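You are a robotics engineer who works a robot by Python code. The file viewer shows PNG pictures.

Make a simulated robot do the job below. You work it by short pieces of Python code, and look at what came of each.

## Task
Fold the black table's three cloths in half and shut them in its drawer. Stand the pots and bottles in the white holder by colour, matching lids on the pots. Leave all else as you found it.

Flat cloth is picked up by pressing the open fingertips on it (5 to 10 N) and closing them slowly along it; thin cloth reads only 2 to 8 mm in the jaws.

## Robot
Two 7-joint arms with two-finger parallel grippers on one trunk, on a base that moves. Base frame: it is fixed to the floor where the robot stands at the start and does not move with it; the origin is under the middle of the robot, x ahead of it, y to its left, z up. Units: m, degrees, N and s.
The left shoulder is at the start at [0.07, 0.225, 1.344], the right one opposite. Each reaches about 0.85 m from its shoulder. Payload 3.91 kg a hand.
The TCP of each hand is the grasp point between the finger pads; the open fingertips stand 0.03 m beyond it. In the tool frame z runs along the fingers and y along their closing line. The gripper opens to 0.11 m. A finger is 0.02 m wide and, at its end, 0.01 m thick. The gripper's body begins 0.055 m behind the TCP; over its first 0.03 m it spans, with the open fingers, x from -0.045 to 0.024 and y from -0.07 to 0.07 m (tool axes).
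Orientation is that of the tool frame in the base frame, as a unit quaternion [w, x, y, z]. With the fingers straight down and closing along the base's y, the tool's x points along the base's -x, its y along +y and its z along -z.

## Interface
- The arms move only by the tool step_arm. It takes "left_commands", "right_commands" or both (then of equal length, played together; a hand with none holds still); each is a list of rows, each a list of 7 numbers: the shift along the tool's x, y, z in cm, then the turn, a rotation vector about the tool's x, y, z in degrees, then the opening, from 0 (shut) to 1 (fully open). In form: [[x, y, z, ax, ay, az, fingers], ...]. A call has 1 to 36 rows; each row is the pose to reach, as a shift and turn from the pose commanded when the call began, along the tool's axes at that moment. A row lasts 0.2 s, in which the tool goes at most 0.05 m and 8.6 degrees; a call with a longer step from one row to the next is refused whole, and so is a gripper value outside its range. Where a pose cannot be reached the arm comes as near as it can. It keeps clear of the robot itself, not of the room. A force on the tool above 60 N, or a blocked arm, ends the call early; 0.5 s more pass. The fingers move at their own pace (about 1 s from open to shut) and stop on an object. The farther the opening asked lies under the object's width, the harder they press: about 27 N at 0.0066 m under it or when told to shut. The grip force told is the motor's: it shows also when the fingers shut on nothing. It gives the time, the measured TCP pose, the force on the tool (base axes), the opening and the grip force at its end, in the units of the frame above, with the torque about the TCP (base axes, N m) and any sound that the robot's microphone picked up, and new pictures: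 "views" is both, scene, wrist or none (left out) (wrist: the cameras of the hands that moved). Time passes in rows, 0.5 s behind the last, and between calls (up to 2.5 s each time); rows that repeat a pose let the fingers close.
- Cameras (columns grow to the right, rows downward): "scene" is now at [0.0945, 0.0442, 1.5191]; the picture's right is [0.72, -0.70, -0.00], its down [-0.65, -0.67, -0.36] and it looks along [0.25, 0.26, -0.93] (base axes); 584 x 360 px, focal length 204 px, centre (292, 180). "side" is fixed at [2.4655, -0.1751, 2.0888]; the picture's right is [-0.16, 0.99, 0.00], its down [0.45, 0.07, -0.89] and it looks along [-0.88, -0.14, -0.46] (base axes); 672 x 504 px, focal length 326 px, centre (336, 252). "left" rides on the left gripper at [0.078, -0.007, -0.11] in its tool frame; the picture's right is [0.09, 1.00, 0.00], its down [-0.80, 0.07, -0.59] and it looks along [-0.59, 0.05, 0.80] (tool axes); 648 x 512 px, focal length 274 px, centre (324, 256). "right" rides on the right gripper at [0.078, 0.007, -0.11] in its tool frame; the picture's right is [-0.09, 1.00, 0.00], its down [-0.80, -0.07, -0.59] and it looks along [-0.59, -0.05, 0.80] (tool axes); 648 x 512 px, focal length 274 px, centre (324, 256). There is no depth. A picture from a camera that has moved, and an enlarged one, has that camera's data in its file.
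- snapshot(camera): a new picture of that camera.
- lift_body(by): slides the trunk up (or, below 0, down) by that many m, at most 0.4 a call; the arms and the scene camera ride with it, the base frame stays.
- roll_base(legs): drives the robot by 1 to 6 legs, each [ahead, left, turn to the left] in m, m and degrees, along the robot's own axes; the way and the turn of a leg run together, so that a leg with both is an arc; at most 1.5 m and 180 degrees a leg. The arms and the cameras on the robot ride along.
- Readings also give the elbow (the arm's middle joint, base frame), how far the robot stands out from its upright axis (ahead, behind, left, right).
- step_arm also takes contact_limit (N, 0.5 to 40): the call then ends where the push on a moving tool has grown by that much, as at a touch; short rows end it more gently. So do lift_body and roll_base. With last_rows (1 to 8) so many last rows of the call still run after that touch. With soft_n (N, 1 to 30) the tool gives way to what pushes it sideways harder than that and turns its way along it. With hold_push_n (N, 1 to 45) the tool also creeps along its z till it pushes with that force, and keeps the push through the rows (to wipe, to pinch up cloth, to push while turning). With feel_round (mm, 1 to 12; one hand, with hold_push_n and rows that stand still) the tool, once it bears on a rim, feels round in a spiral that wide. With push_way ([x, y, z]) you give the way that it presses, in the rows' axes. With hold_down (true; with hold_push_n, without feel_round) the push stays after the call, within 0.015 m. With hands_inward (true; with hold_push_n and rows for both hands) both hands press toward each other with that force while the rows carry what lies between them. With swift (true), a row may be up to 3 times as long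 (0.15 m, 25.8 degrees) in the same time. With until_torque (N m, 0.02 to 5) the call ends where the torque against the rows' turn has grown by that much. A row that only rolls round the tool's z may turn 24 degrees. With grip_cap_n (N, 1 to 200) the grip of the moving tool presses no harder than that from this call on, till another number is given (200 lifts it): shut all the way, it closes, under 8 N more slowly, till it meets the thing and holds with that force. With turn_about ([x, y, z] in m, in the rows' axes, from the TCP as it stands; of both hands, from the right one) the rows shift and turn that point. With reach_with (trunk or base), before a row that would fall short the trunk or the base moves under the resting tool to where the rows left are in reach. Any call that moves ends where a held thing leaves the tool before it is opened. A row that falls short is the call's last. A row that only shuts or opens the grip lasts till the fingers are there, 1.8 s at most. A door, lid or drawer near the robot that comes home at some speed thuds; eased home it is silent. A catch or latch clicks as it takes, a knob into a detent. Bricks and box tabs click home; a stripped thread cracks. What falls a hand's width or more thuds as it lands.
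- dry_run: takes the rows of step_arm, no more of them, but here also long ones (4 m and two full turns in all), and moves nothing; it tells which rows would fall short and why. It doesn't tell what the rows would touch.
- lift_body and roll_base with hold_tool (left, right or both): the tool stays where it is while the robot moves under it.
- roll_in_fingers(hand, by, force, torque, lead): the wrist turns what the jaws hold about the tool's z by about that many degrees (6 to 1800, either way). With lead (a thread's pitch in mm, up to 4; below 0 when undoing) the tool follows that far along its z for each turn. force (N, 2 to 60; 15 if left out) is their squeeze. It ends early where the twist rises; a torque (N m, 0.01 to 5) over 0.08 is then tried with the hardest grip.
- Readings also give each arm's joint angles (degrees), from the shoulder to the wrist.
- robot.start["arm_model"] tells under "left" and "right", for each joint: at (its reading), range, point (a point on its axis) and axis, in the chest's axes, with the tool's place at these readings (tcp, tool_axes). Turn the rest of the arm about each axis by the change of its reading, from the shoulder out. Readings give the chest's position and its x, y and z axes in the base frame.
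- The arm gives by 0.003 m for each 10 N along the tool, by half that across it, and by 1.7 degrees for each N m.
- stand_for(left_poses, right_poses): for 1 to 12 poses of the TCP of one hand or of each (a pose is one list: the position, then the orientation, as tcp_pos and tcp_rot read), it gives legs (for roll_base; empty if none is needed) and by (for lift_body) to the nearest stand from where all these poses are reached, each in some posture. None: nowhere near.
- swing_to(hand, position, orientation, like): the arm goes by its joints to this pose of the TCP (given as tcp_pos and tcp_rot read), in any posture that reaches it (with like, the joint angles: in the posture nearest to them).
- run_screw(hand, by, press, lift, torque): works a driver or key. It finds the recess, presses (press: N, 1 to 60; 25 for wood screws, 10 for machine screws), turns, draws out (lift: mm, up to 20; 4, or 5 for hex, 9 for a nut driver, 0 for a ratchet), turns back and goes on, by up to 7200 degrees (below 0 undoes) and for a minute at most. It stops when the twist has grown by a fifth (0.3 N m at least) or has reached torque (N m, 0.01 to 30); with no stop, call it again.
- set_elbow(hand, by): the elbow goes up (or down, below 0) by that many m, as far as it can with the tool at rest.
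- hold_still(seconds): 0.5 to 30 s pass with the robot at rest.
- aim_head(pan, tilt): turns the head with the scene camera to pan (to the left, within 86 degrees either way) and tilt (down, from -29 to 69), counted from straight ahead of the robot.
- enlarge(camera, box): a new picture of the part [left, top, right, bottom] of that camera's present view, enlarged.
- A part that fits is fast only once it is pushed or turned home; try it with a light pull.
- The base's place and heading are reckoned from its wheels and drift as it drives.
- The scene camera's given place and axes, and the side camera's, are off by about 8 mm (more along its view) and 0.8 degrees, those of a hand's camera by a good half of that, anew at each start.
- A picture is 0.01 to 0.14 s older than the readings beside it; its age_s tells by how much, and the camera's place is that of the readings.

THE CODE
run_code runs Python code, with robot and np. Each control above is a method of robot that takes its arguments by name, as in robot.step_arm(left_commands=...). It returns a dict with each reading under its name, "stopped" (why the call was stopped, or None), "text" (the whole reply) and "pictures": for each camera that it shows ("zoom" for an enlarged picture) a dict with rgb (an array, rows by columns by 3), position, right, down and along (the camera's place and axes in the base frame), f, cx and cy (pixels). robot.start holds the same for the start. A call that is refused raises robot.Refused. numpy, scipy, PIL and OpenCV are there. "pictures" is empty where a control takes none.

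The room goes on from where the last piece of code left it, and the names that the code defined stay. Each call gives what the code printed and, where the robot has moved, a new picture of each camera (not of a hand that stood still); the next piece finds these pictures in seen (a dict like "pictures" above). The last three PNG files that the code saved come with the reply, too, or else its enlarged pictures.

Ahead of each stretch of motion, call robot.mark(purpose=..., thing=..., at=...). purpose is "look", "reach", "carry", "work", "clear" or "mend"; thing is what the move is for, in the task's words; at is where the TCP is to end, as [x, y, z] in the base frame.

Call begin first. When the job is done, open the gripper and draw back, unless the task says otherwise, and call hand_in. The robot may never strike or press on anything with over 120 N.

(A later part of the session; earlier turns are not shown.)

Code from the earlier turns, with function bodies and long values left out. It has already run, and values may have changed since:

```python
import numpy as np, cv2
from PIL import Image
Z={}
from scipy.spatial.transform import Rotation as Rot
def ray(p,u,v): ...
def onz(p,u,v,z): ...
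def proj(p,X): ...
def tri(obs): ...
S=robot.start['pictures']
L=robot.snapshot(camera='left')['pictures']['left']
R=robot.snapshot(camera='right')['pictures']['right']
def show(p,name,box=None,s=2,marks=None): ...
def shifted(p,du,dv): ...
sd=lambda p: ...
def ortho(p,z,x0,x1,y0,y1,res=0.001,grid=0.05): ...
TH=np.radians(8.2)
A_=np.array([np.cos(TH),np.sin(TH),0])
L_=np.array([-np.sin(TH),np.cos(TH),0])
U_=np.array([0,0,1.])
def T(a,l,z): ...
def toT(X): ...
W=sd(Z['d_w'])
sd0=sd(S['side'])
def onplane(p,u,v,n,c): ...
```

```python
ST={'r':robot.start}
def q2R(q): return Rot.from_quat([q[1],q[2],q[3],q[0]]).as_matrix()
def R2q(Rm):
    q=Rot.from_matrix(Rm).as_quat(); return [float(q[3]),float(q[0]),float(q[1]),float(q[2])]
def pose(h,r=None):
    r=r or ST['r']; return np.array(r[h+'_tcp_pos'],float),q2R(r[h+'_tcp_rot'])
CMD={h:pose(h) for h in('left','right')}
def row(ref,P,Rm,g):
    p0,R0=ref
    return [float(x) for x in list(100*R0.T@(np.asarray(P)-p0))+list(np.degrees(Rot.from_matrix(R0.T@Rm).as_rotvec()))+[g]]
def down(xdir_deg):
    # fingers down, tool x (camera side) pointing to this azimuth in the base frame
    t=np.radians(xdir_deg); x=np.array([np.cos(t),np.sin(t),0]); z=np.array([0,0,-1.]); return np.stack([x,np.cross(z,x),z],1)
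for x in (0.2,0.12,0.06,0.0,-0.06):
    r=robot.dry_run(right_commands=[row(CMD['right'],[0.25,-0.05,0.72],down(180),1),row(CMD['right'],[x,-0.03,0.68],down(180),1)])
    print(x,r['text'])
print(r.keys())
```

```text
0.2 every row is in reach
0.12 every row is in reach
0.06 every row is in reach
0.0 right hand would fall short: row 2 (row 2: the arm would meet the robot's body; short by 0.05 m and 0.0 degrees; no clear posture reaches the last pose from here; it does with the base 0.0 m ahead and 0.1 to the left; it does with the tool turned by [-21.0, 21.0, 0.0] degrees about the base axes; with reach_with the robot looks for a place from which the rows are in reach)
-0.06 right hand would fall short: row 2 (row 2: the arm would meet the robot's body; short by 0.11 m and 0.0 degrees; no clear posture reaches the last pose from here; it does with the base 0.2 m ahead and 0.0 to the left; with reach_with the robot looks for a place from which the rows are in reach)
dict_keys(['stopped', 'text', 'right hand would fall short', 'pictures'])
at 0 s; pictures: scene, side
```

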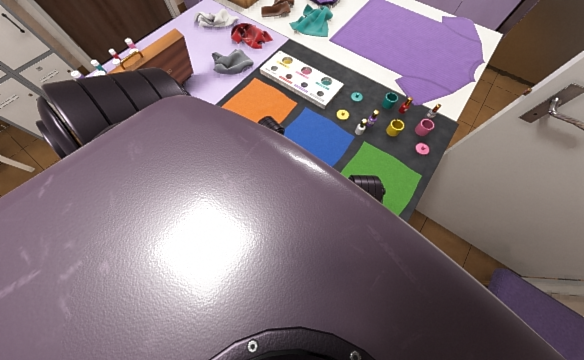

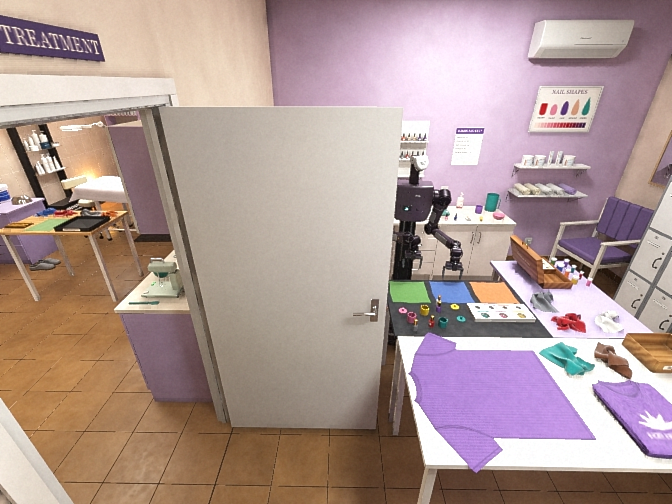

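```python
from scipy.optimize import least_squares
AM=robot.start['arm_model']
def fk(h,q,pts=False):
    m=AM[h]; Rm=np.eye(3); t=np.zeros(3); P=[]
    for i in range(7):
        p=np.array(m['point'][i]); ax=np.array(m['axis'][i]); ax=ax/np.linalg.norm(ax)
        P.append(Rm@p+t)
        Ri=Rot.from_rotvec(ax*np.radians(q[i]-m['at'][i])).as_matrix()
        t=Rm@(p-Ri@p)+t; Rm=Rm@Ri
    tcp=Rm@np.array(m['tcp'])+t; Rt=Rm@np.array(m['tool_axes']).T
    return (tcp,Rt,np.array(P)) if pts else (tcp,Rt)
def ik(h,P,Rm,q0,w=0.0005):
    m=AM[h]; lo=np.array([r[0] for r in m['range']])+2; hi=np.array([r[1] for r in m['range']])-2
    q0=np.clip(np.array(q0,float),lo+.1,hi-.1)
    def f(q):
        p,Rr=fk(h,q); return np.r_[(p-P)*10,Rot.from_matrix(Rm.T@Rr).as_rotvec()*2,w*np.radians(q-q0)*10]
    s=least_squares(f,q0,bounds=(lo,hi),x_scale=50)
    p,Rr=fk(h,s.x)
    return s.x,np.linalg.norm(p-P),np.degrees(np.linalg.norm(Rot.from_matrix(Rm.T@Rr).as_rotvec()))
def tilt(Rm,axis,deg): return Rot.from_rotvec(np.array(axis,float)*np.radians(deg)).as_matrix()@Rm
qL=robot.start['left_joint angles']; qR=robot.start['right_joint angles']
# robot square to table, at (ra, rl), chest height cz; targets in table coords
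def test(h,a,l,z,Rm,ra,rl,cz,q0):
    q,e,er=ik(h,np.array([a-ra,l-rl,z-cz]),Rm,q0)
    el=fk(h,q,True)[2][3]+[ra,rl,cz]
    print(h,(a,l,z),'err %.3f %.1f'%(e,er),q.round(0),'elbow',el.round(2)); return q
for ra,rl,cz,lc in [(-0.03,0.05,1.344,-0.064),(-0.03,0.23,1.344,0.229),(-0.03,0.40,1.344,0.522)]:
    print('--',ra,rl,cz)
    for a,z in [(0.513,0.83),(0.513,0.97),(0.33,0.83),(0.2,0.71),(0.12,0.71)]:
        lcc=lc if a>0.4 else np.clip(lc,0.095,0.385)
        test('left',a,lcc+0.1,z,down(90),ra,rl,cz,qL); test('right',a,lcc-0.1,z,down(270),ra,rl,cz,qR)
```

```text
-- -0.03 0.05 1.344
left (0.513, 0.036000000000000004, 0.83) err 0.000 0.0 [ 35. -11. -25.  42. -28. -77. -36.] elbow [0.22 0.21 1.11]
right (0.513, -0.164, 0.83) err 0.000 0.0 [ 31.  12. -12.  53. -64. -72. -23.] elbow [ 0.21 -0.23  1.1 ]
left (0.513, 0.036000000000000004, 0.97) err 0.000 0.0 [  32.  -18.   -8.   64.  -48. -104.  -26.] elbow [0.21 0.18 1.12]
right (0.513, -0.164, 0.97) err 0.000 0.0 [  23.   -7.   11.   84.  -33. -109.  -66.] elbow [ 0.17 -0.15  1.08]
left (0.33, np.float64(0.195), 0.83) err 0.000 0.0 [ -8.   2.  -4.  98. -61. -89. -25.] elbow [0.01 0.28 1.04]
right (0.33, np.float64(-0.0050000000000000044), 0.83) err 0.000 0.0 [ -4.   2. -22.  94. -43. -89. -25.] elbow [ 0.03 -0.18  1.04]
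left (0.2, np.float64(0.195), 0.71) err 0.000 0.0 [-20.  25. -33.  94. -19. -62. -33.] elbow [-0.04  0.39  1.08]
right (0.2, np.float64(-0.0050000000000000044), 0.71) err 0.000 0.0 [  2.  24. -61.  87. -30. -63.   0.] elbow [ 0.06 -0.28  1.06]
left (0.12, np.float64(0.195), 0.71) err 0.000 0.0 [-29.  31. -41. 100.  -4. -58. -37.] elbow [-0.07  0.42  1.11]
right (0.12, np.float64(-0.0050000000000000044), 0.71) err 0.000 0.0 [  1.  30. -75.  93. -19. -63.   4.] elbow [ 0.05 -0.31  1.07]
-- -0.03 0.23 1.344
left (0.513, 0.329, 0.83) err 0.000 0.0 [ 27.  -1. -14.  56. -40. -81. -38.] elbow [0.19 0.45 1.09]
right (0.513, 0.129, 0.83) err 0.000 0.0 [ 30.   1. -16.  53. -47. -78. -29.] elbow [0.2  0.01 1.09]
left (0.513, 0.329, 0.97) err 0.000 0.0 [  27.  -15.    6.   76.  -54. -110.  -37.] elbow [0.19 0.38 1.09]
right (0.513, 0.129, 0.97) err 0.000 0.0 [  24.  -11.   -2.   80.  -32. -108.  -52.] elbow [0.18 0.06 1.08]
left (0.33, np.float64(0.329), 0.83) err 0.000 0.0 [ -6.   2. -12.  96. -57. -89. -20.] elbow [0.03 0.46 1.04]
right (0.33, np.float64(0.129), 0.83) err 0.000 0.0 [ -8.   3. -14.  97. -47. -89. -29.] elbow [ 0.02 -0.    1.04]
left (0.2, np.float64(0.329), 0.71) err 0.000 0.0 [-14.  23. -42.  91. -16. -64. -28.] elbow [-0.02  0.56  1.07]
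right (0.2, np.float64(0.129), 0.71) err 0.000 0.0 [  0.  31. -58.  90. -33. -59.   1.] elbow [ 0.05 -0.13  1.08]
left (0.12, np.float64(0.329), 0.71) err 0.000 0.0 [-20.  30. -52.  97.  -1. -62. -31.] elbow [-0.04  0.59  1.09]
right (0.12, np.float64(0.129), 0.71) err 0.000 0.0 [ -1.  37. -73.  97. -19. -59.   3.] elbow [ 0.04 -0.16  1.09]
-- -0.03 0.4 1.344
left (0.513, 0.622, 0.83) err 0.000 0.0 [ 24.   7.  -1.  59. -47. -81. -45.] elbow [0.18 0.66 1.08]
right (0.513, 0.42200000000000004, 0.83) err 0.000 0.0 [ 37. -11. -27.  39. -31. -75. -31.] elbow [0.23 0.24 1.12]
left (0.513, 0.622, 0.97) err 0.000 0.0 [  27.  -10.   21.   80.  -55. -112.  -52.] elbow [0.19 0.58 1.09]
right (0.513, 0.42200000000000004, 0.97) err 0.000 0.0 [  31.  -17.  -14.   66.  -32. -103.  -38.] elbow [0.2  0.27 1.11]
left (0.33, np.float64(0.485), 0.83) err 0.000 0.0 [ -5.   2. -15.  95. -56. -89. -19.] elbow [0.03 0.63 1.04]
right (0.33, np.float64(0.28500000000000003), 0.83) err 0.000 0.0 [ -9.   3. -11.  98. -48. -89. -31.] elbow [0.01 0.16 1.04]
left (0.2, np.float64(0.485), 0.71) err 0.000 0.0 [-12.  22. -45.  90. -16. -65. -27.] elbow [-0.01  0.73  1.07]
right (0.2, np.float64(0.28500000000000003), 0.71) err 0.000 0.0 [ -0.  33. -58.  91. -33. -58.   1.] elbow [0.05 0.03 1.08]
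left (0.12, np.float64(0.485), 0.71) err 0.000 0.0 [-18.  29. -56.  96.  -1. -63. -29.] elbow [-0.03  0.75  1.08]
right (0.12, np.float64(0.28500000000000003), 0.71) err 0.000 0.0 [ -1.  39. -72.  97. -19. -58.   2.] elbow [ 0.04 -0.    1.1 ]
at 0 s; pictures: none, as the robot has not moved
```

```python
from scipy.interpolate import CubicSpline, PchipInterpolator
from scipy.spatial.transform import Slerp
GR={'left':1.0,'right':1.0}
LOG=[]
def brief(r):
    ks=['time_s']+[h+k for h in('left','right') for k in('_tcp_pos','_contact_force','_width','_grasp_force','_joint angles')]
    print('stopped:',r['stopped'])
    for h in('left','right'):
        if h+'_tcp_pos' in r: print(h,'T',toT(r[h+'_tcp_pos']).round(4),'F',r[h+'_contact_force'],'M',r[h+'_moment'],'w',r[h+'_width'],'g',r[h+'_grasp_force'],'q',r[h+'_joint angles'])
    known=('left_','right_','time_s','trunk','robot x','stands','chest','head pan')
    for ln in r['text'].split('\n'):
        if not ln.startswith(known): print('  |',ln)
    print('t',r.get('time_s'),'base',r.get('robot x, y, heading'),'chest z',r.get('chest position',[0,0,0])[2])
def curve(start,wps,N=400):
    # start=(P,R,g); wps list of (P,R,g); returns dense samples + cost
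    W=[start]+list(wps)
    P=np.array([w[0] for w in W],float); Rs=Rot.from_matrix(np.array([w[1] for w in W])); G=np.array([w[2] for w in W],float)
    d=np.array([max(np.linalg.norm(P[i+1]-P[i])/0.04,np.degrees((Rs[i].inv()*Rs[i+1]).magnitude())/7.5,1e-3) for i in range(len(W)-1)])
    s=np.r_[0,np.cumsum(d)]
    return s,PchipInterpolator(s,toT(P)),Slerp(s,Rs),PchipInterpolator(s,G)
def sample(start,wps,n=None,v=1.0,ease=True):
    s,fp,fr,fg=curve(start,wps)
    def mk(n):
        u=np.arange(1,n+1)/n
        if ease and n>3:
            w=np.ones(n); w[0]=0.55; w[-1]=0.35; w[-2]=0.7; u=np.cumsum(w)/w.sum()
        t=np.clip(u*s[-1],0,s[-1])
        return [(T(*fp(x)),fr(x).as_matrix(),float(np.clip(fg(x),0,1))) for x in t]
    def ok(o):
        pr=start
        for w in o:
            if np.linalg.norm(w[0]-pr[0])>0.048*v or np.degrees(Rot.from_matrix(pr[1].T@w[1]).magnitude())>8.4*min(1,v*1.3): return False
            pr=w
        return True
    if n: return mk(n)
    n=1
    while not ok(mk(n)): n+=1
    return mk(n)
def cur(h): return (CMD[h][0],CMD[h][1],GR[h])
def plan(left=None,right=None,v=1.0,n=None):
    d={h:w for h,w in(('left',left),('right',right)) if w}
    n=n or max(len(sample(cur(h),w,v=v)) for h,w in d.items())
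    return {h:sample(cur(h),w,n=n) for h,w in d.items()}
def rows(pl): return {h+'_commands':[row(CMD[h],*w) for w in ws] for h,ws in pl.items()}
def dry(pl): print(robot.dry_run(**rows(pl))['text'], 'rows',len(next(iter(pl.values()))))
def sync(r):
    ST['r']=r
    for h in('left','right'): CMD[h]=pose(h,r)
def run(pl,quiet=False,**kw):
    r=robot.step_arm(**rows(pl),**kw); ST['r']=r; LOG.append(r)
    special=any(k in kw for k in('soft_n','hold_push_n','until_torque'))
    for h,ws in pl.items():
        m=pose(h,r)
        if r['stopped'] or special or np.linalg.norm(m[0]-ws[-1][0])>0.006: CMD[h]=m
        else: CMD[h]=(np.array(ws[-1][0]),ws[-1][1])
        if not r['stopped']: GR[h]=ws[-1][2]
    if not quiet: brief(r)
    return r
def mark(p,t,at): robot.mark(purpose=p,thing=t,at=[float(x) for x in at])
YAW=8.2
RL=down(90+YAW); RR=down(270+YAW)
Rpull=tilt(RL,L_,-45)
bar=T(0.339,0.234,0.699)
pre=bar-0.07*Rpull[:,2]
Rm=Slerp([0,1],Rot.from_matrix([CMD['left'][1],Rpull]))(0.5).as_matrix()
pl=plan(left=[(T(0.275,0.255,0.815),Rm,0.55),(pre,Rpull,0.36)])
dry(pl)
for w in pl['left']:
    tips=[toT(w[0]+w[1]@np.array([sx*0.01,sy*(w[2]*0.055+0.012),0.03])) for sx in(-1,1) for sy in(-1,1)]
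    body=[toT(w[0]+w[1]@np.array([sx,sy*0.07,-0.055])) for sx in(-.045,.024) for sy in(-1,1)]
    print(toT(w[0]),'tip max a %.3f'%max(t[0] for t in tips),'body a %.3f z %.3f'%(max(t[0] for t in body),min(t[2] for t in body)))
for d in (0,0.1,0.2,0.3,0.35):
    print(d,robot.dry_run(left_commands=[row(CMD['left'],pre,Rpull,.4),row(CMD['left'],bar-0.015*Rpull[:,2]-d*A_,Rpull,.4)])['text'])
```

```text
every row is in reach rows 13
[0.3307 0.2813 0.8311] tip max a 0.354 body a 0.387 z 0.883
[0.3139 0.2757 0.8298] tip max a 0.344 body a 0.373 z 0.876
[0.2991 0.2704 0.8275] tip max a 0.335 body a 0.360 z 0.868
[0.2872 0.2653 0.8243] tip max a 0.327 body a 0.348 z 0.859
[0.279  0.2605 0.8204] tip max a 0.322 body a 0.338 z 0.849
[0.2752 0.2561 0.8161] tip max a 0.320 body a 0.331 z 0.838
[0.275  0.2519 0.8107] tip max a 0.322 body a 0.326 z 0.826
[0.2754 0.2479 0.8025] tip max a 0.323 body a 0.321 z 0.812
[0.2765 0.2441 0.7917] tip max a 0.324 body a 0.315 z 0.796
[0.2789 0.2405 0.779 ] tip max a 0.325 body a 0.309 z 0.777
[0.283  0.2372 0.7647] tip max a 0.328 body a 0.304 z 0.758
[0.287 0.235 0.754] tip max a 0.331 body a 0.301 z 0.745
[0.2895 0.234  0.7485] tip max a 0.333 body a 0.300 z 0.738
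0 every row is in reach
0.1 every row is in reach
0.2 every row is in reach
0.3 every row is in reach
0.35 every row is in reach
at 0 s; pictures: scene, side
```

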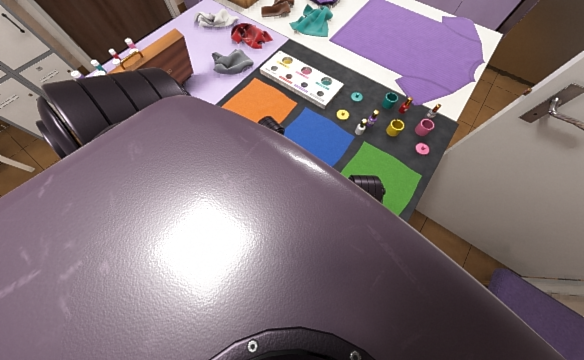

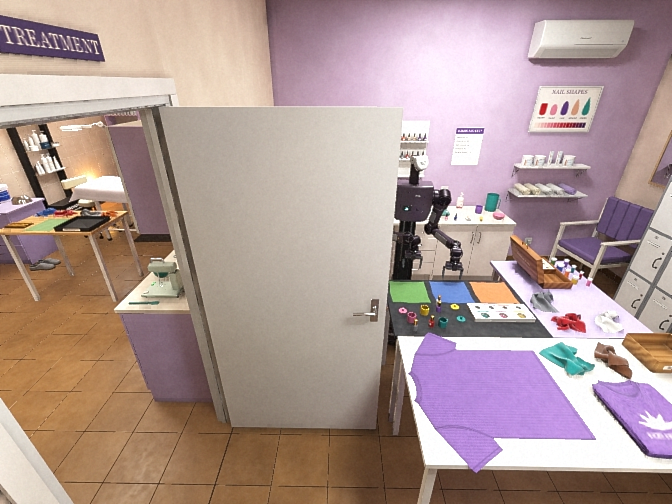

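```python
mark('reach',"black table's drawer",bar-0.015*Rpull[:,2])
r=run(pl)
L1=robot.snapshot(camera='left')['pictures']['left']
show(L1,'L.png',[100,40,560,320],2,marks=[proj(L1,bar+d*L_) for d in(-0.06,-0.03,0,0.03,0.06)])
```

```text
stopped: None
left T [0.2883 0.234  0.7488] F [-1.4, -0.9, 0.0] M [0.15, -0.17, 0.17] w 0.0398 g 0.0 q [-30.9, 43.4, -48.4, 95.5, 43.9, -18.5, -44.6]
right T [ 0.3074 -0.0102  0.9014] F [0.8, 1.1, -0.1] M [-0.12, 0.14, -0.02] w 0.1099 g 0.1 q [-2.2, 5.1, -50.4, 106.3, 8.2, -101.1, 42.6]
  | left joints allow a turn about the tool's z of: [140.0, -260.0]
t 3.6 base [0.001, -0.0006, -0.1] chest z 1.3437
at 4 s; pictures: scene, left, side, L.png
```

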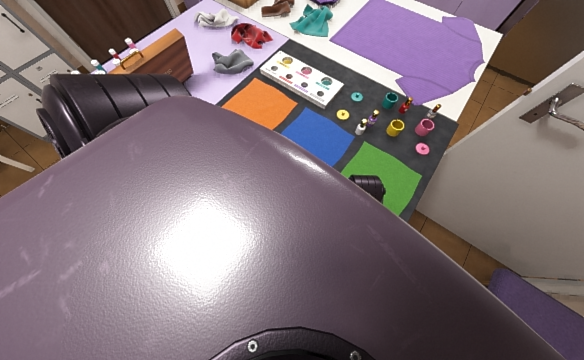

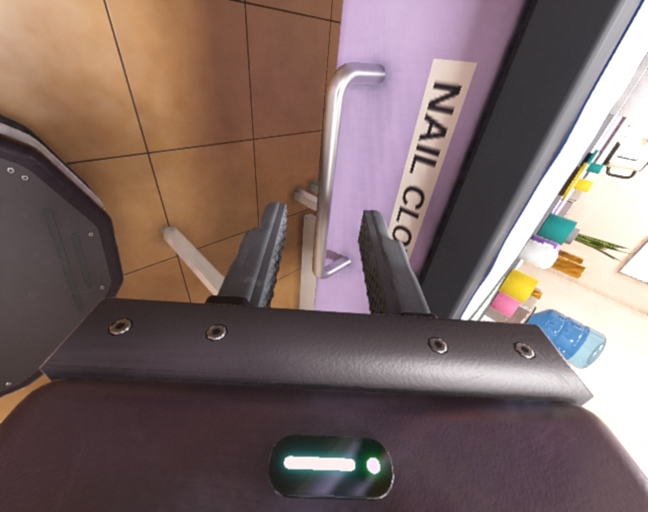

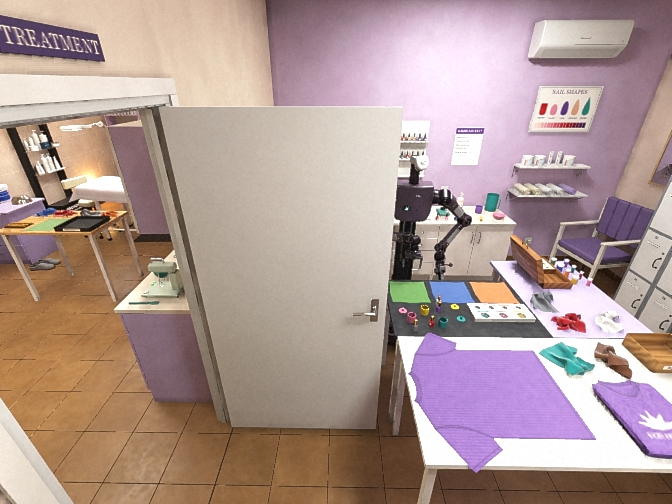

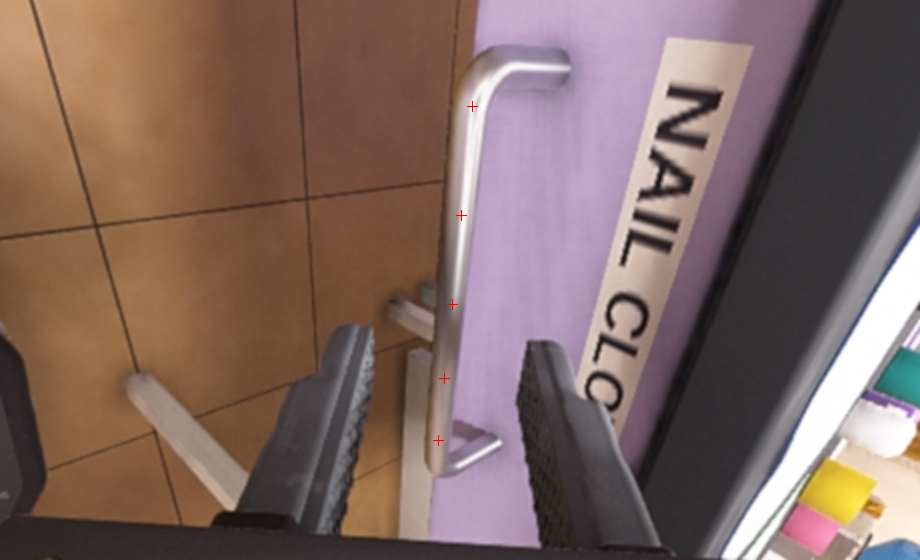

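```python
X,e=tri([(L,346,197.5),(L1,382,73)]); print('post base',toT(X),e)
X,e=tri([(L,361,212.5),(L1,476,63)]); print('label corner',toT(X),e)
g=bar-0.016*Rpull[:,2]
pl=plan(left=[(g,Rpull,0.27)],v=0.5)
pl['left']+= [(g,Rpull,0.0)]
r=run(pl)
```

```text
post base [0.3698 0.304  0.7062] [0.0012 0.0012]
label corner [0.3557 0.3122 0.7641] [0.0021 0.0021]
stopped: None
left T [0.3275 0.2338 0.7116] F [-0.6, -0.2, 0.9] M [0.03, -0.24, 0.16] w 0.0097 g 26.9 q [-23.6, 38.4, -47.4, 84.9, 37.2, -16.6, -41.7]
right T [ 0.3075 -0.0104  0.9013] F [0.9, 1.1, -0.1] M [-0.13, 0.14, -0.04] w 0.1099 g 0.1 q [-2.2, 5.2, -50.4, 106.3, 8.2, -101.1, 42.7]
  | left joints allow a turn about the tool's z of: [180.0, -220.0]
t 5.5 base [0.001, -0.0006, -0.1] chest z 1.3438
at 5 s; pictures: scene, left, side
```

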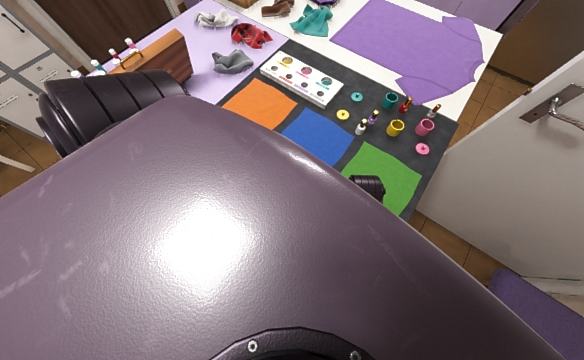

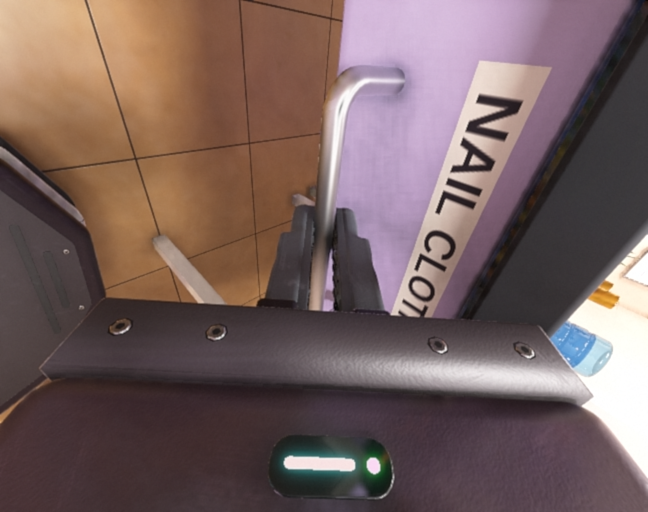

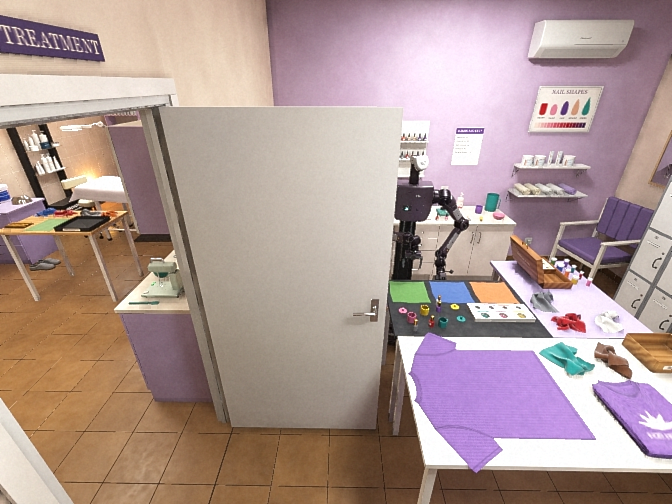

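```python
tgt=g-0.19*A_
mark('work',"black table's drawer",tgt)
n=14
w=np.ones(n); w[:2]=[0.35,0.7]; w[-2:]=[0.7,0.5]; u=np.cumsum(w)/w.sum()
pl={'left':[(g+(tgt-g)*x,Rpull,0.0) for x in u]}
r=run(pl,soft_n=8)
print(Rot.from_matrix(CMD['left'][1]@Rpull.T).as_rotvec(degrees=True))
```

```text
stopped: None
left T [0.1413 0.2334 0.7114] F [7.2, 0.9, 0.7] M [0.15, -0.11, 0.11] w 0.0099 g 26.8 q [-40.6, 33.2, -54.0, 80.4, 56.0, -1.2, -43.2]
right T [ 0.3076 -0.0103  0.9013] F [0.3, 1.3, -0.1] M [-0.16, 0.02, -0.08] w 0.1099 g 0.1 q [-2.2, 5.1, -50.4, 106.3, 8.2, -101.1, 42.6]
  | left joints allow a turn about the tool's z of: [140.0, -260.0]
t 8.7 base [0.001, -0.0006, -0.1] chest z 1.3438
[-0.2121 -0.5486  0.0331]
at 9 s; pictures: scene, left, side
```

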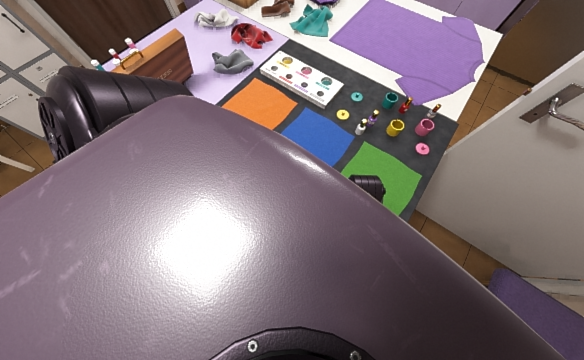

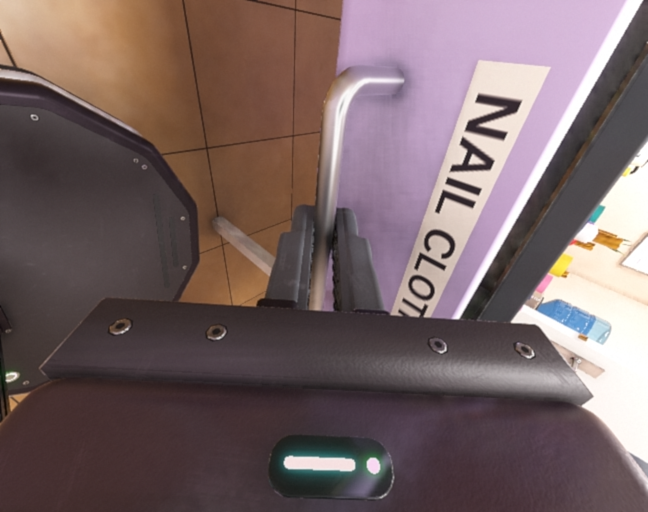

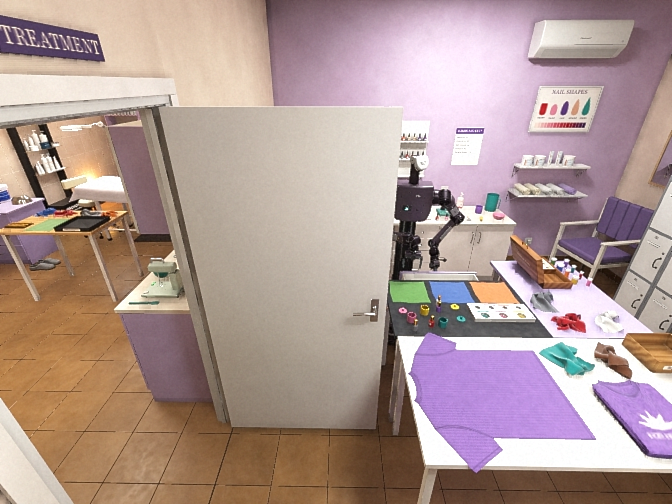

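```python
R2=robot.snapshot(camera='right')['pictures']['right']
show(R2,'R.png',None,2)
z=robot.enlarge(camera='side',box=[385,235,497,319])['pictures']['zoom']; Image.fromarray(z['rgb']).save('D.png')
```

```text
at 9 s; pictures: R.png, D.png
```

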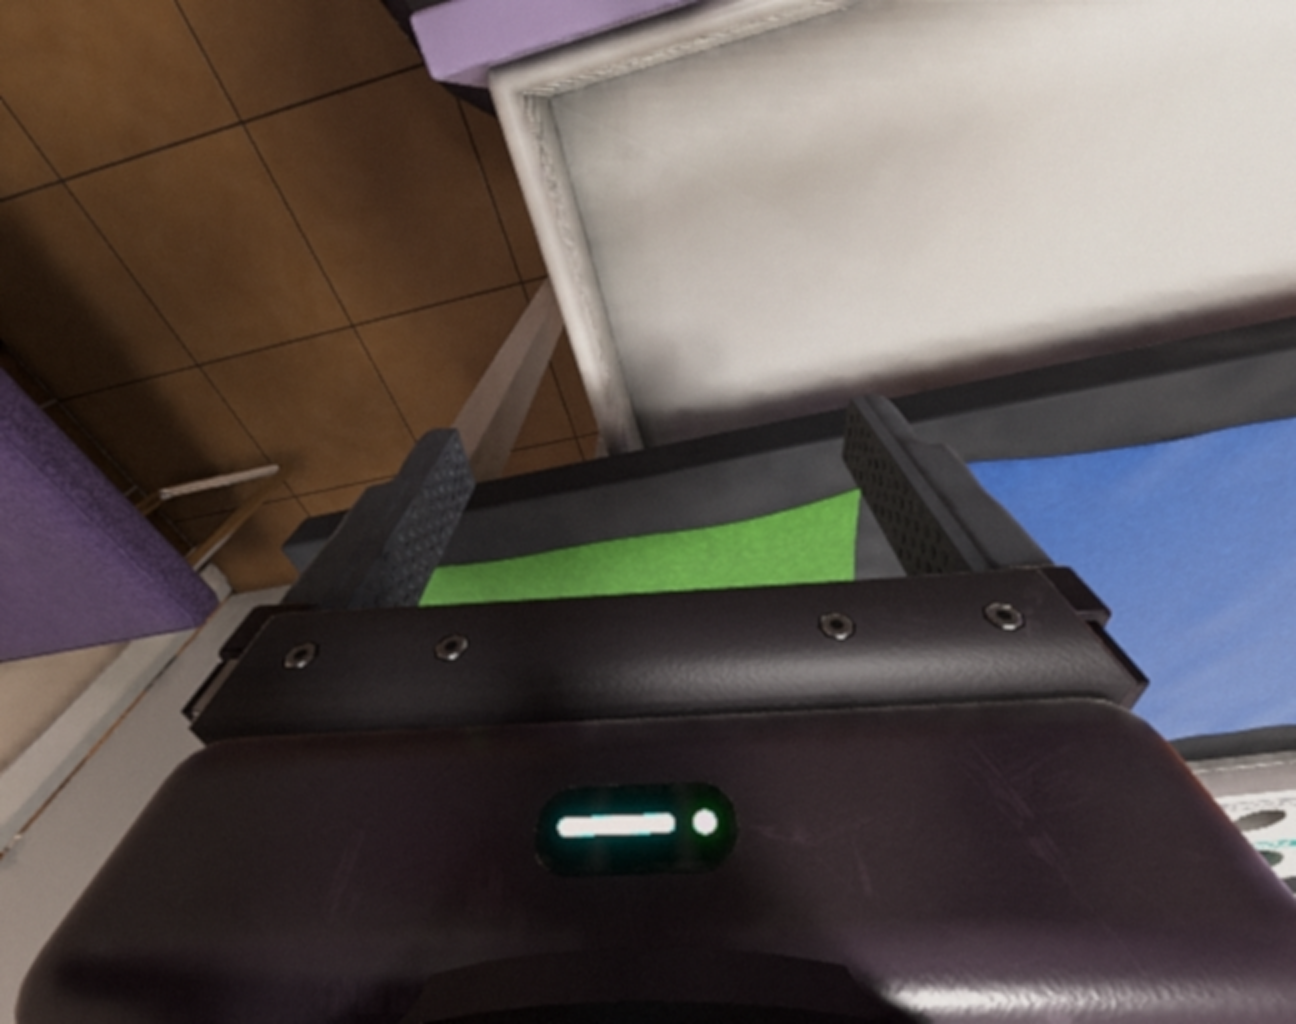

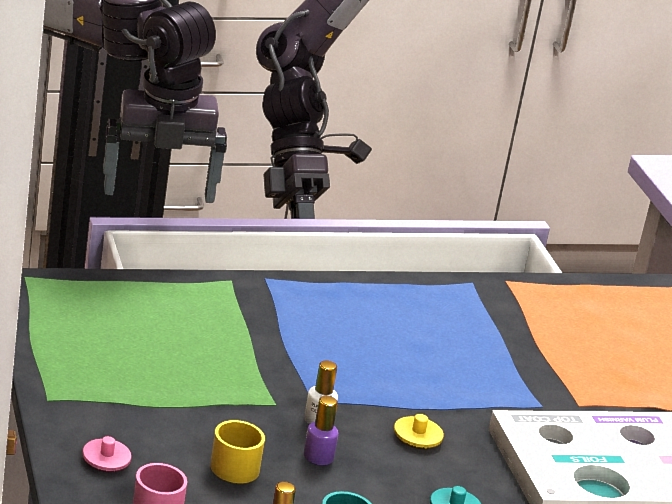

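```python
zd=sd(z)
for nm,a,b in [('panel top outer R',(412/2,14/2),(90,219)),('panel top inner R',(437/2,80/2),(89,227)),('box top inner R',(517/2,92/2),(113,234)),('box top outer R',(490/2,70/2),(104,231))]:
    X,e=tri([(R2,*a),(zd,*b)]); print(nm,toT(X),e)
for zz in (0.66,0.67,0.68): print('floor corner',toT(onz(R2,549/2,98/2,zz)),toT(onz(R2,645/2,445/2,zz)),toT(onz(R2,850/2,8/2,zz)))
for zz in (0.755,0.765,0.775): print('left side', toT(onz(zd,527,236,zz)),toT(onz(zd,548,229,zz)),toT(onz(zd,113,234,zz)))
p0=CMD['left'][0].copy(); tgt=g-0.325*A_
mark('work',"black table's drawer",tgt)
n=20
pl={'left':[(p0+(tgt-p0)*(i+1)/n,Rpull,0.0) for i in range(n)]}
dry(pl)
r=run(pl,contact_limit=12)
```

```text
panel top outer R [ 0.1872 -0.0667  0.7676] [0.0031 0.0031]
panel top inner R [ 0.2042 -0.0689  0.7647] [0.0046 0.0046]
box top inner R [ 0.2148 -0.0409  0.7622] [0.0025 0.0025]
box top outer R [ 0.206  -0.0497  0.7606] [0.004 0.004]
floor corner [ 0.2151 -0.0421  0.66  ] [ 0.423  -0.0422  0.66  ] [0.2161 0.1084 0.66  ]
floor corner [ 0.2155 -0.0407  0.67  ] [ 0.4176 -0.0408  0.67  ] [0.2166 0.1056 0.67  ]
floor corner [ 0.216  -0.0393  0.68  ] [ 0.4121 -0.0393  0.68  ] [0.217  0.1027 0.68  ]
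left side [0.1961 0.5012 0.755 ] [0.1777 0.5352 0.755 ] [ 0.2013 -0.0404  0.755 ]
left side [0.2128 0.4935 0.765 ] [0.1945 0.5272 0.765 ] [ 0.2179 -0.044   0.765 ]
left side [0.2294 0.4858 0.775 ] [0.2113 0.5193 0.775 ] [ 0.2345 -0.0477  0.775 ]
every row is in reach rows 20
stopped: None
left T [0.0023 0.2332 0.7115] F [7.3, -1.1, 1.0] M [0.18, -0.12, -0.07] w 0.0099 g 26.7 q [-49.0, 22.1, -55.6, 62.9, 65.6, 13.4, -37.0]
right T [ 0.3075 -0.0105  0.9014] F [0.4, 1.3, -0.1] M [-0.16, 0.02, -0.07] w 0.1099 g 0.0 q [-2.2, 5.1, -50.4, 106.2, 8.2, -101.1, 42.6]
  | left joints allow a turn about the tool's z of: [150.0, -270.0]
t 14.8 base [0.001, -0.0006, -0.1] chest z 1.3437
at 15 s; pictures: scene, left, side
```

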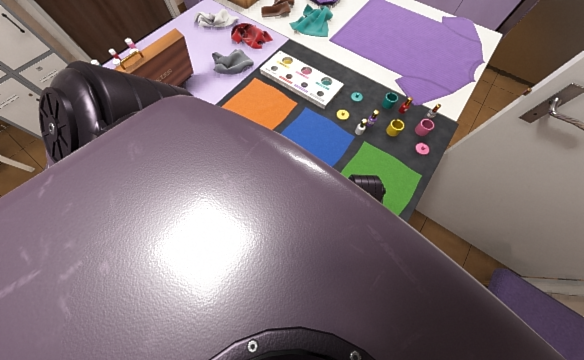

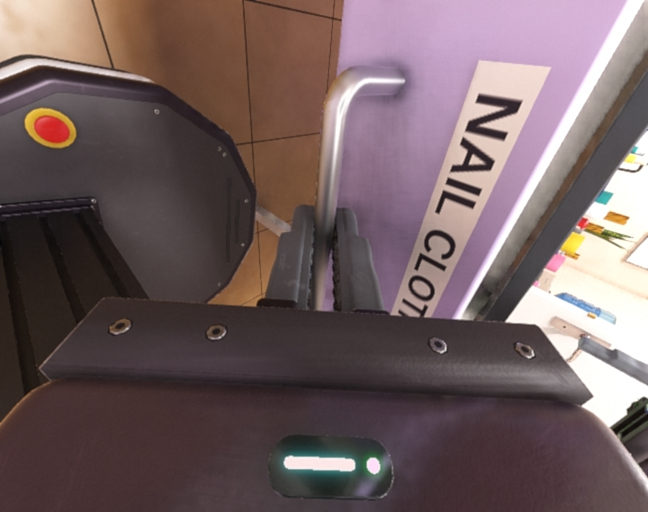

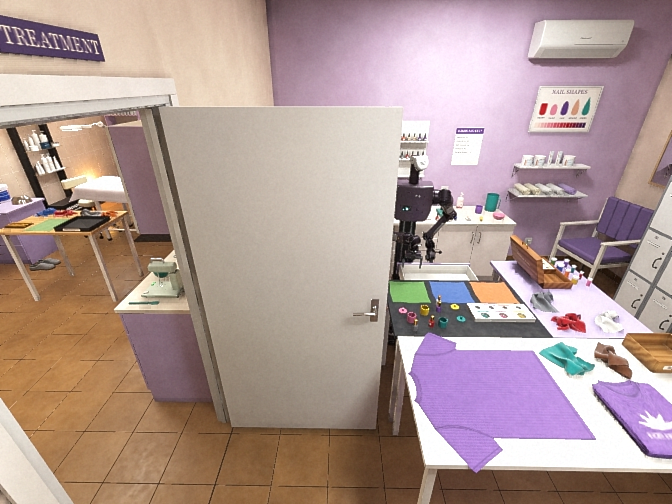

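```python
R3=robot.snapshot(camera='right')['pictures']['right']; L3=robot.snapshot(camera='left')['pictures']['left']
show(R3,'R.png',[0,0,648,330],2)
z3=robot.enlarge(camera='side',box=[385,235,497,319])['pictures']['zoom']; show(z3,'D.png',[0,100,672,420],2)
for zz in (0.2,0.25,0.3): print('column foot',onz(L3,92,212,zz),onz(L3,99,200,zz))
o,d=ray(L3,148,298); print([ (o+d*(y-o[1])/d[1]).round(3) for y in (0.07,0.05,-0.07)])
```

```text
column foot [-0.0534  0.0397  0.2   ] [-0.0398  0.0606  0.2   ]
column foot [-0.0594  0.0617  0.25  ] [-0.047   0.0808  0.25  ]
column foot [-0.0655  0.0837  0.3   ] [-0.0542  0.101   0.3   ]
[array([-0.062,  0.07 ,  0.511]), array([-0.056,  0.05 ,  0.487]), array([-0.024, -0.07 ,  0.342])]
at 15 s; pictures: R.png, D.png
```

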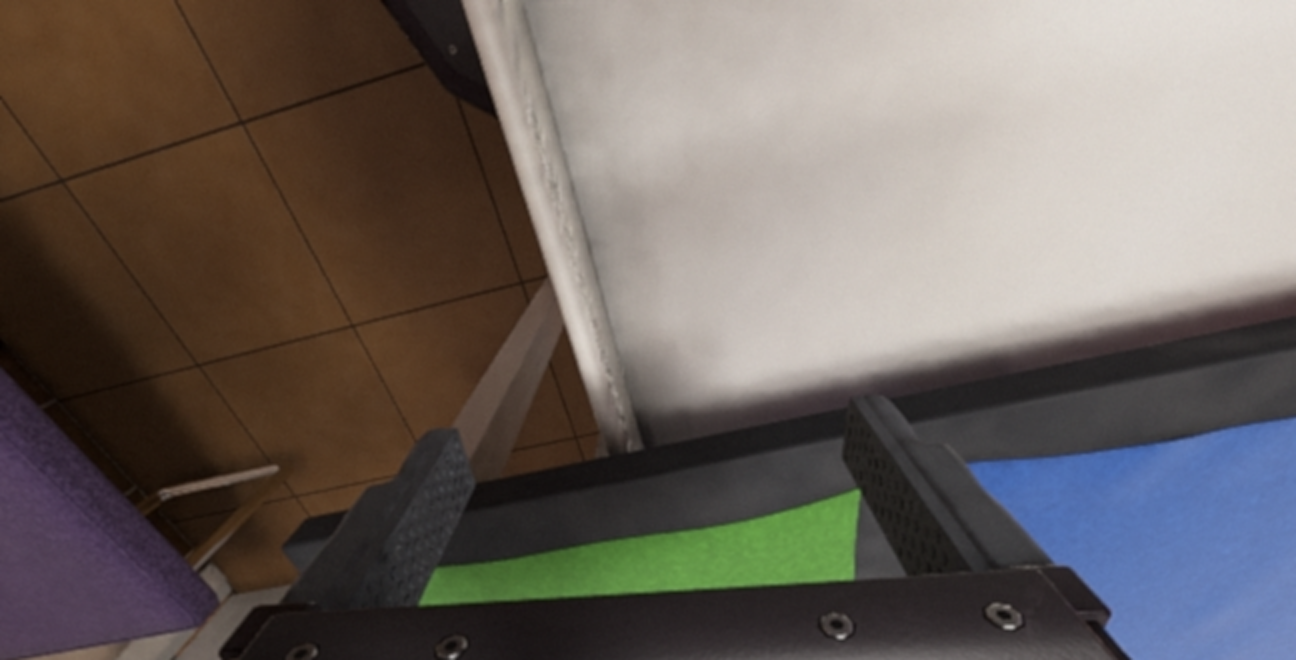

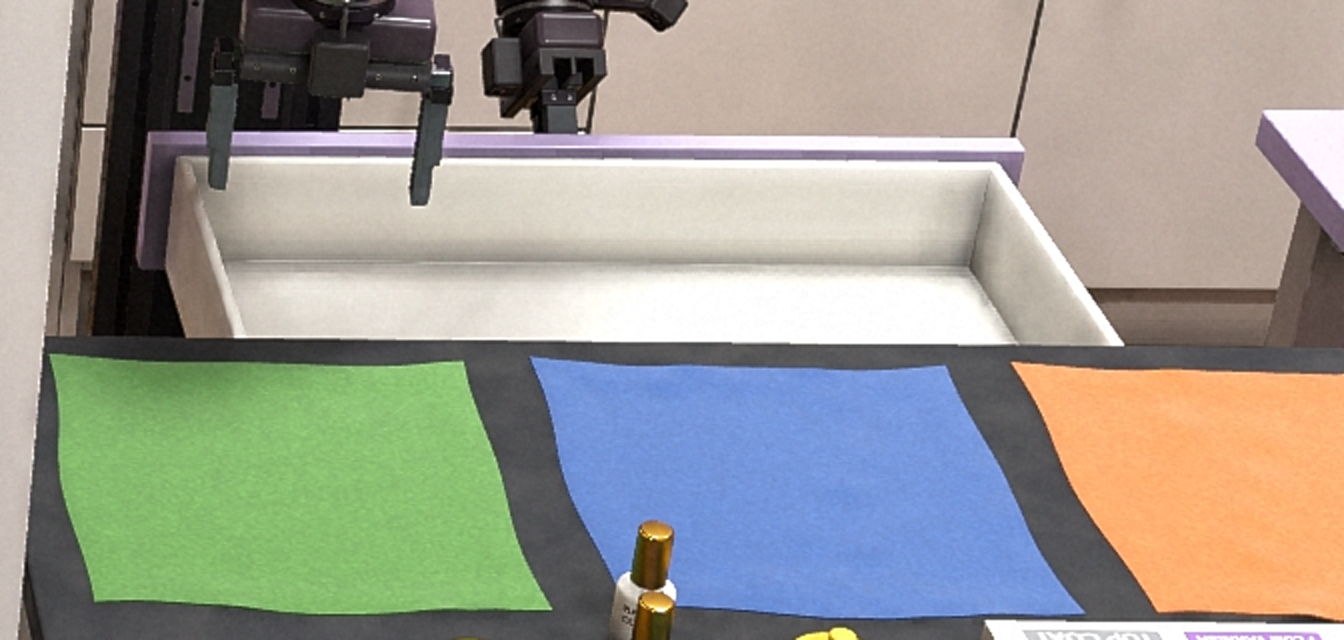

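```python
print('floor z',toT(onplane(sd(z3),970/2,100+268/2,A_,0.076)),toT(onplane(sd(z3),222/2,100+260/2,A_,0.076)),'rim',toT(onplane(sd(z3),988/2,100+170/2,A_,0.076)))
p0=CMD['left'][0].copy()
back=p0-0.05*Rpull[:,2]
hl=T(0.516,0.040,0.875); hr=T(0.512,-0.165,0.875)
def slerp(R0,R1,t): return Slerp([0,1],Rot.from_matrix([R0,R1]))(t).as_matrix()
GR['left']=0.3
wl=[(back,Rpull,0.3),(T(0.0,0.24,0.83),slerp(Rpull,RL,0.35),0.4),(T(0.14,0.23,0.875),slerp(Rpull,RL,0.8),0.5),(T(0.33,0.16,0.89),RL,0.5),(hl,RL,0.5)]
pl=plan(left=wl)
n=len(pl['left'])
pr=sample(cur('right'),[(T(0.40,-0.11,0.90),slerp(CMD['right'][1],RR,0.55),0.6),(hr,RR,0.5)],n=n-4)
pl['right']=[cur('right')]*2+pr+[pr[-1]]*3
pl['left']=[(p0,Rpull,0.3)]+pl['left']
dry(pl)
for a,b in zip(pl['left'],pl['right']): print(toT(a[0]),toT(b[0]))
```

```text
floor z [0.076  0.4987 0.6854] [ 0.076  -0.0163  0.686 ] rim [0.076  0.4969 0.7632]
right hand would fall short: row 7, 8, 9, 10, 11, 12, 13, 14, 15, 16, 17, 18, 19, 20 (row 7: the arm would meet the robot's body; short by 0.019 m and 7.0 degrees; another posture of the arm reaches the last pose; with reach_with the robot looks for a place from which the rows are in reach) rows 20
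[0.0027 0.234  0.7103] [ 0.3074 -0.0102  0.9013]
[-0.0196  0.234   0.7251] [ 0.3074 -0.0102  0.9013]
[-0.0317  0.2343  0.757 ] [ 0.3126 -0.0188  0.9013]
[-0.0186  0.2378  0.7998] [ 0.3228 -0.0339  0.9012]
[0.0017 0.24   0.8315] [ 0.3339 -0.0484  0.9011]
[0.0319 0.2389 0.8488] [ 0.3459 -0.0623  0.901 ]
[0.0732 0.2362 0.8622] [ 0.3588 -0.0755  0.9008]
[0.1172 0.2324 0.8715] [ 0.3723 -0.088   0.9006]
[0.1568 0.2275 0.8771] [ 0.3864 -0.0997  0.9003]
[0.1954 0.2178 0.8816] [ 0.401  -0.1107  0.9   ]
[0.2339 0.2039 0.8854] [ 0.4167 -0.1211  0.8986]
[0.272  0.1874 0.8882] [ 0.4335 -0.131   0.8958]
[0.3092 0.1699 0.8897] [ 0.4515 -0.1404  0.8917]
[0.3453 0.1526 0.8899] [ 0.4705 -0.1491  0.8867]
[0.3805 0.1337 0.8891] [ 0.4904 -0.1572  0.8811]
[0.4151 0.113  0.8872] [ 0.5047 -0.1625  0.877 ]
[0.4489 0.0906 0.8843] [ 0.512 -0.165  0.875]
[0.4821 0.0666 0.8804] [ 0.512 -0.165  0.875]
[0.5048 0.049  0.8769] [ 0.512 -0.165  0.875]
[0.516 0.04  0.875] [ 0.512 -0.165  0.875]
at 15 s; pictures: scene, side
```

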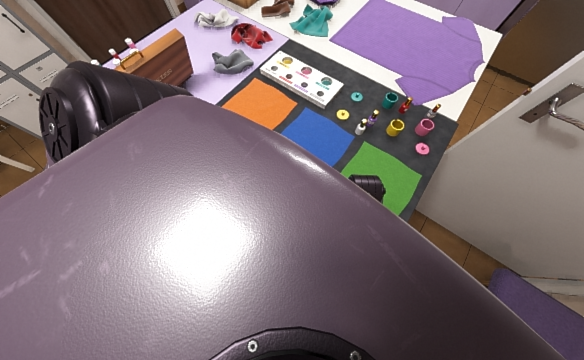

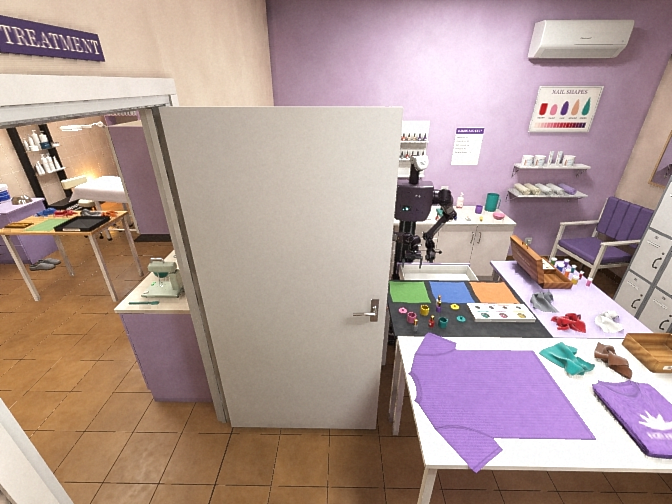

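```python
dry({'right':pl['right']})
dry(plan(right=[(hr,CMD['right'][1],0.5)]))
dry(plan(right=[(hr,CMD['right'][1],0.5),(hr,RR,0.5)]))
dry(plan(right=[(T(0.45,-0.15,0.89),slerp(CMD['right'][1],RR,0.2),0.5),(hr,RR,0.5)]))
dry(plan(right=[(hr,RR,0.5)]))
print(robot.dry_run(right_commands=[row(CMD['right'],hr,RR,.5)])['text'])
print(robot.dry_run(right_commands=[row(CMD['right'],CMD['right'][0],RR,.5)])['text'])
q=np.array(ST['r']['right_joint angles']); ch=np.array(ST['r']['chest position'])
for w in pl['right'][1:17:2]:
    q,e,er=ik('right',w[0]-ch,w[1],q); print(q.round(0),(fk('right',q,True)[2][3]+ch).round(2))
```

```text
right hand would fall short: row 7, 8, 9, 10, 11, 12, 13, 14, 15, 16, 17, 18, 19, 20 (row 7: the arm would meet the robot's body; short by 0.019 m and 7.0 degrees; another posture of the arm reaches the last pose; with reach_with the robot looks for a place from which the rows are in reach) rows 20
every row is in reach rows 7
every row is in reach rows 24
right hand would fall short: row 8, 9, 10, 11, 12, 13, 14, 15, 16, 17, 18, 19 (row 8: the arm would meet the robot's body; short by 0.008 m and 6.0 degrees; another posture of the arm reaches the last pose; with reach_with the robot looks for a place from which the rows are in reach) rows 19
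right hand would fall short: row 5, 6, 7, 8, 9, 10, 11, 12, 13, 14 (row 5: the arm would meet the robot's body; short by 0.021 m and 8.0 degrees; another posture of the arm reaches the last pose; with reach_with the robot looks for a place from which the rows are in reach) rows 14
right hand would fall short: row 1 (row 1: the arm would meet the robot's body; short by 0.176 m and 67.0 degrees; another posture of the arm reaches the last pose; with reach_with the robot looks for a place from which the rows are in reach)
right hand would fall short: row 1 (row 1: the arm would meet the robot's body; short by 0.0 m and 57.0 degrees; another posture of the arm reaches the last pose; with reach_with the robot looks for a place from which the rows are in reach)
[  -2.    5.  -50.  106.    8. -101.   43.] [ 0.07 -0.23  1.04]
[  -4.    4.  -44.  106.    3. -101.   30.] [ 0.07 -0.23  1.04]
[  -4.    2.  -36.  105.   -4. -101.   14.] [ 0.06 -0.22  1.04]
[  -3.   -1.  -28.  103.  -11. -101.   -1.] [ 0.07 -0.21  1.04]
[   0.   -4.  -21.   99.  -18. -101.  -16.] [ 0.09 -0.2   1.05]
[   5.   -6.  -15.   92.  -24. -100.  -29.] [ 0.12 -0.19  1.05]
[ 12.  -6. -11.  83. -31. -97. -41.] [ 0.15 -0.19  1.06]
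[ 20.  -5.  -9.  72. -35. -93. -50.] [ 0.19 -0.19  1.07]
at 15 s; pictures: scene, side
```

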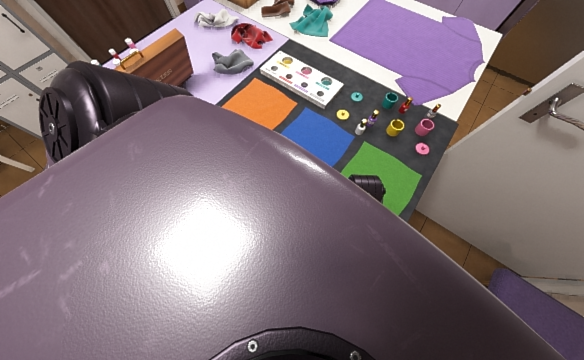

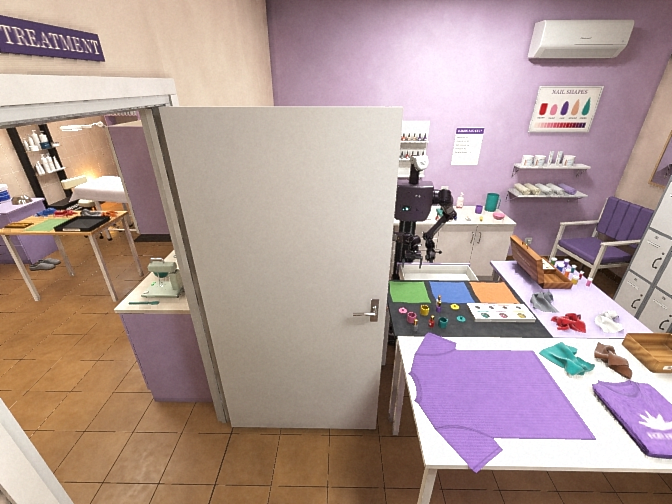

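```python
def chest(r=None):
    r=r or ST['r']; return np.array(r['chest position'],float), np.array(r['chest axes'],float).T
def ikw(h,P,Rm,q0,w=0.0005):
    c,Rc=chest(); return ik(h,Rc.T@(P-c),Rc.T@Rm,q0,w)
def fkw(h,q):
    c,Rc=chest(); p,Rr,Pts=fk(h,q,True); return c+Rc@p,Rc@Rr,c+Pts@Rc.T
print(fkw('left',ST['r']['left_joint angles'])[0],pose('left')[0],fkw('right',ST['r']['right_joint angles'])[0],pose('right')[0])
def ikq2(h,P,Rm,q2,q0):
    c,Rc=chest(); P=Rc.T@(P-c); Rm=Rc.T@Rm
    m=AM[h]; lo=np.array([r[0] for r in m['range']])+2; hi=np.array([r[1] for r in m['range']])-2
    def f(q):
        p,Rr=fk(h,q); return np.r_[(p-P)*10,Rot.from_matrix(Rm.T@Rr).as_rotvec()*2,0.05*np.radians(q[1]-q2)]
    s=least_squares(f,np.clip(q0,lo+1,hi-1),bounds=(lo,hi),x_scale=50); return s.x,np.linalg.norm(fk(h,s.x)[0]-P)
hr=T(0.512,-0.165,0.885)
q0=np.array(ST['r']['right_joint angles'])
for q2 in (10,15,20,25,30):
    q,e=ikq2('right',hr,RR,q2,q0); print(q2,q.round(0),round(e,4),fkw('right',q)[2][3].round(2))
q,e=ikq2('right',hr,RR,18,q0); qsw=q
for t in np.linspace(0,1,8): 
    p,Rr,_=fkw('right',q0+(q-q0)*t); print(toT(p),Rr[:,2].round(2))
q=np.array(ST['r']['left_joint angles'])
for w in pl['left'][1::2]+[pl['left'][-1]]:
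    q,e,er=ikw('left',w[0],w[1],q); print(q.round(0),fkw('left',q)[2][3].round(2))
```

```text
[-0.0323  0.2303  0.7121] [-0.031   0.2311  0.7115] [0.304  0.0328 0.902 ] [0.3058 0.0335 0.9014]
10 [ 19.  -5. -16.  75.   3. -94. -84.] 0.0 [ 0.18 -0.19  1.07]
15 [ 19.  -5. -16.  75.   3. -94. -84.] 0.0 [ 0.18 -0.19  1.07]
20 [ 19.  -5. -16.  75.   3. -94. -84.] 0.0 [ 0.18 -0.19  1.07]
25 [ 19.  -5. -16.  75.   3. -94. -84.] 0.0 [ 0.18 -0.19  1.07]
30 [ 19.  -5. -16.  75.   3. -94. -84.] 0.0 [ 0.18 -0.19  1.07]
[ 0.3056 -0.0109  0.902 ] [-0. -0. -1.]
[ 0.3457 -0.0344  0.8953] [ 0.02 -0.03 -1.  ]
[ 0.3825 -0.0588  0.891 ] [ 0.03 -0.04 -1.  ]
[ 0.4157 -0.0833  0.8885] [ 0.03 -0.05 -1.  ]
[ 0.4452 -0.107   0.887 ] [ 0.03 -0.05 -1.  ]
[ 0.4709 -0.129   0.8863] [ 0.02 -0.05 -1.  ]
[ 0.493  -0.1486  0.8857] [ 0.01 -0.03 -1.  ]
[ 0.512 -0.165  0.885] [ 0. -0. -1.]
[-51.  22. -56.  63.  68.  15. -37.] [-0.15  0.32  1.16]
[-61.  39. -59.  94.  67.   1. -48.] [-0.14  0.4   1.22]
[-64.  56. -57. 120.  62. -20. -53.] [-0.09  0.46  1.25]
[-58.  72. -45. 135.  40. -47. -37.] [-0.02  0.5   1.27]
[-50.  68. -15. 137. -30. -56.  12.] [-0.01  0.5   1.25]
[ -9.  53. -27. 127. -82. -53.  46.] [0.06 0.46 1.16]
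[ 32.  53. -63. 114. -82. -38.  59.] [0.18 0.45 1.18]
[ 46.  42. -70.  99. -82. -33.  57.] [0.24 0.41 1.18]
[ 52.  29. -71.  79. -81. -31.  50.] [0.29 0.36 1.18]
[ 56.  22. -72.  66. -79. -30.  45.] [0.31 0.32 1.19]
[ 56.  22. -72.  66. -79. -30.  45.] [0.31 0.32 1.19]
at 15 s; pictures: none, as the robot has not moved
```

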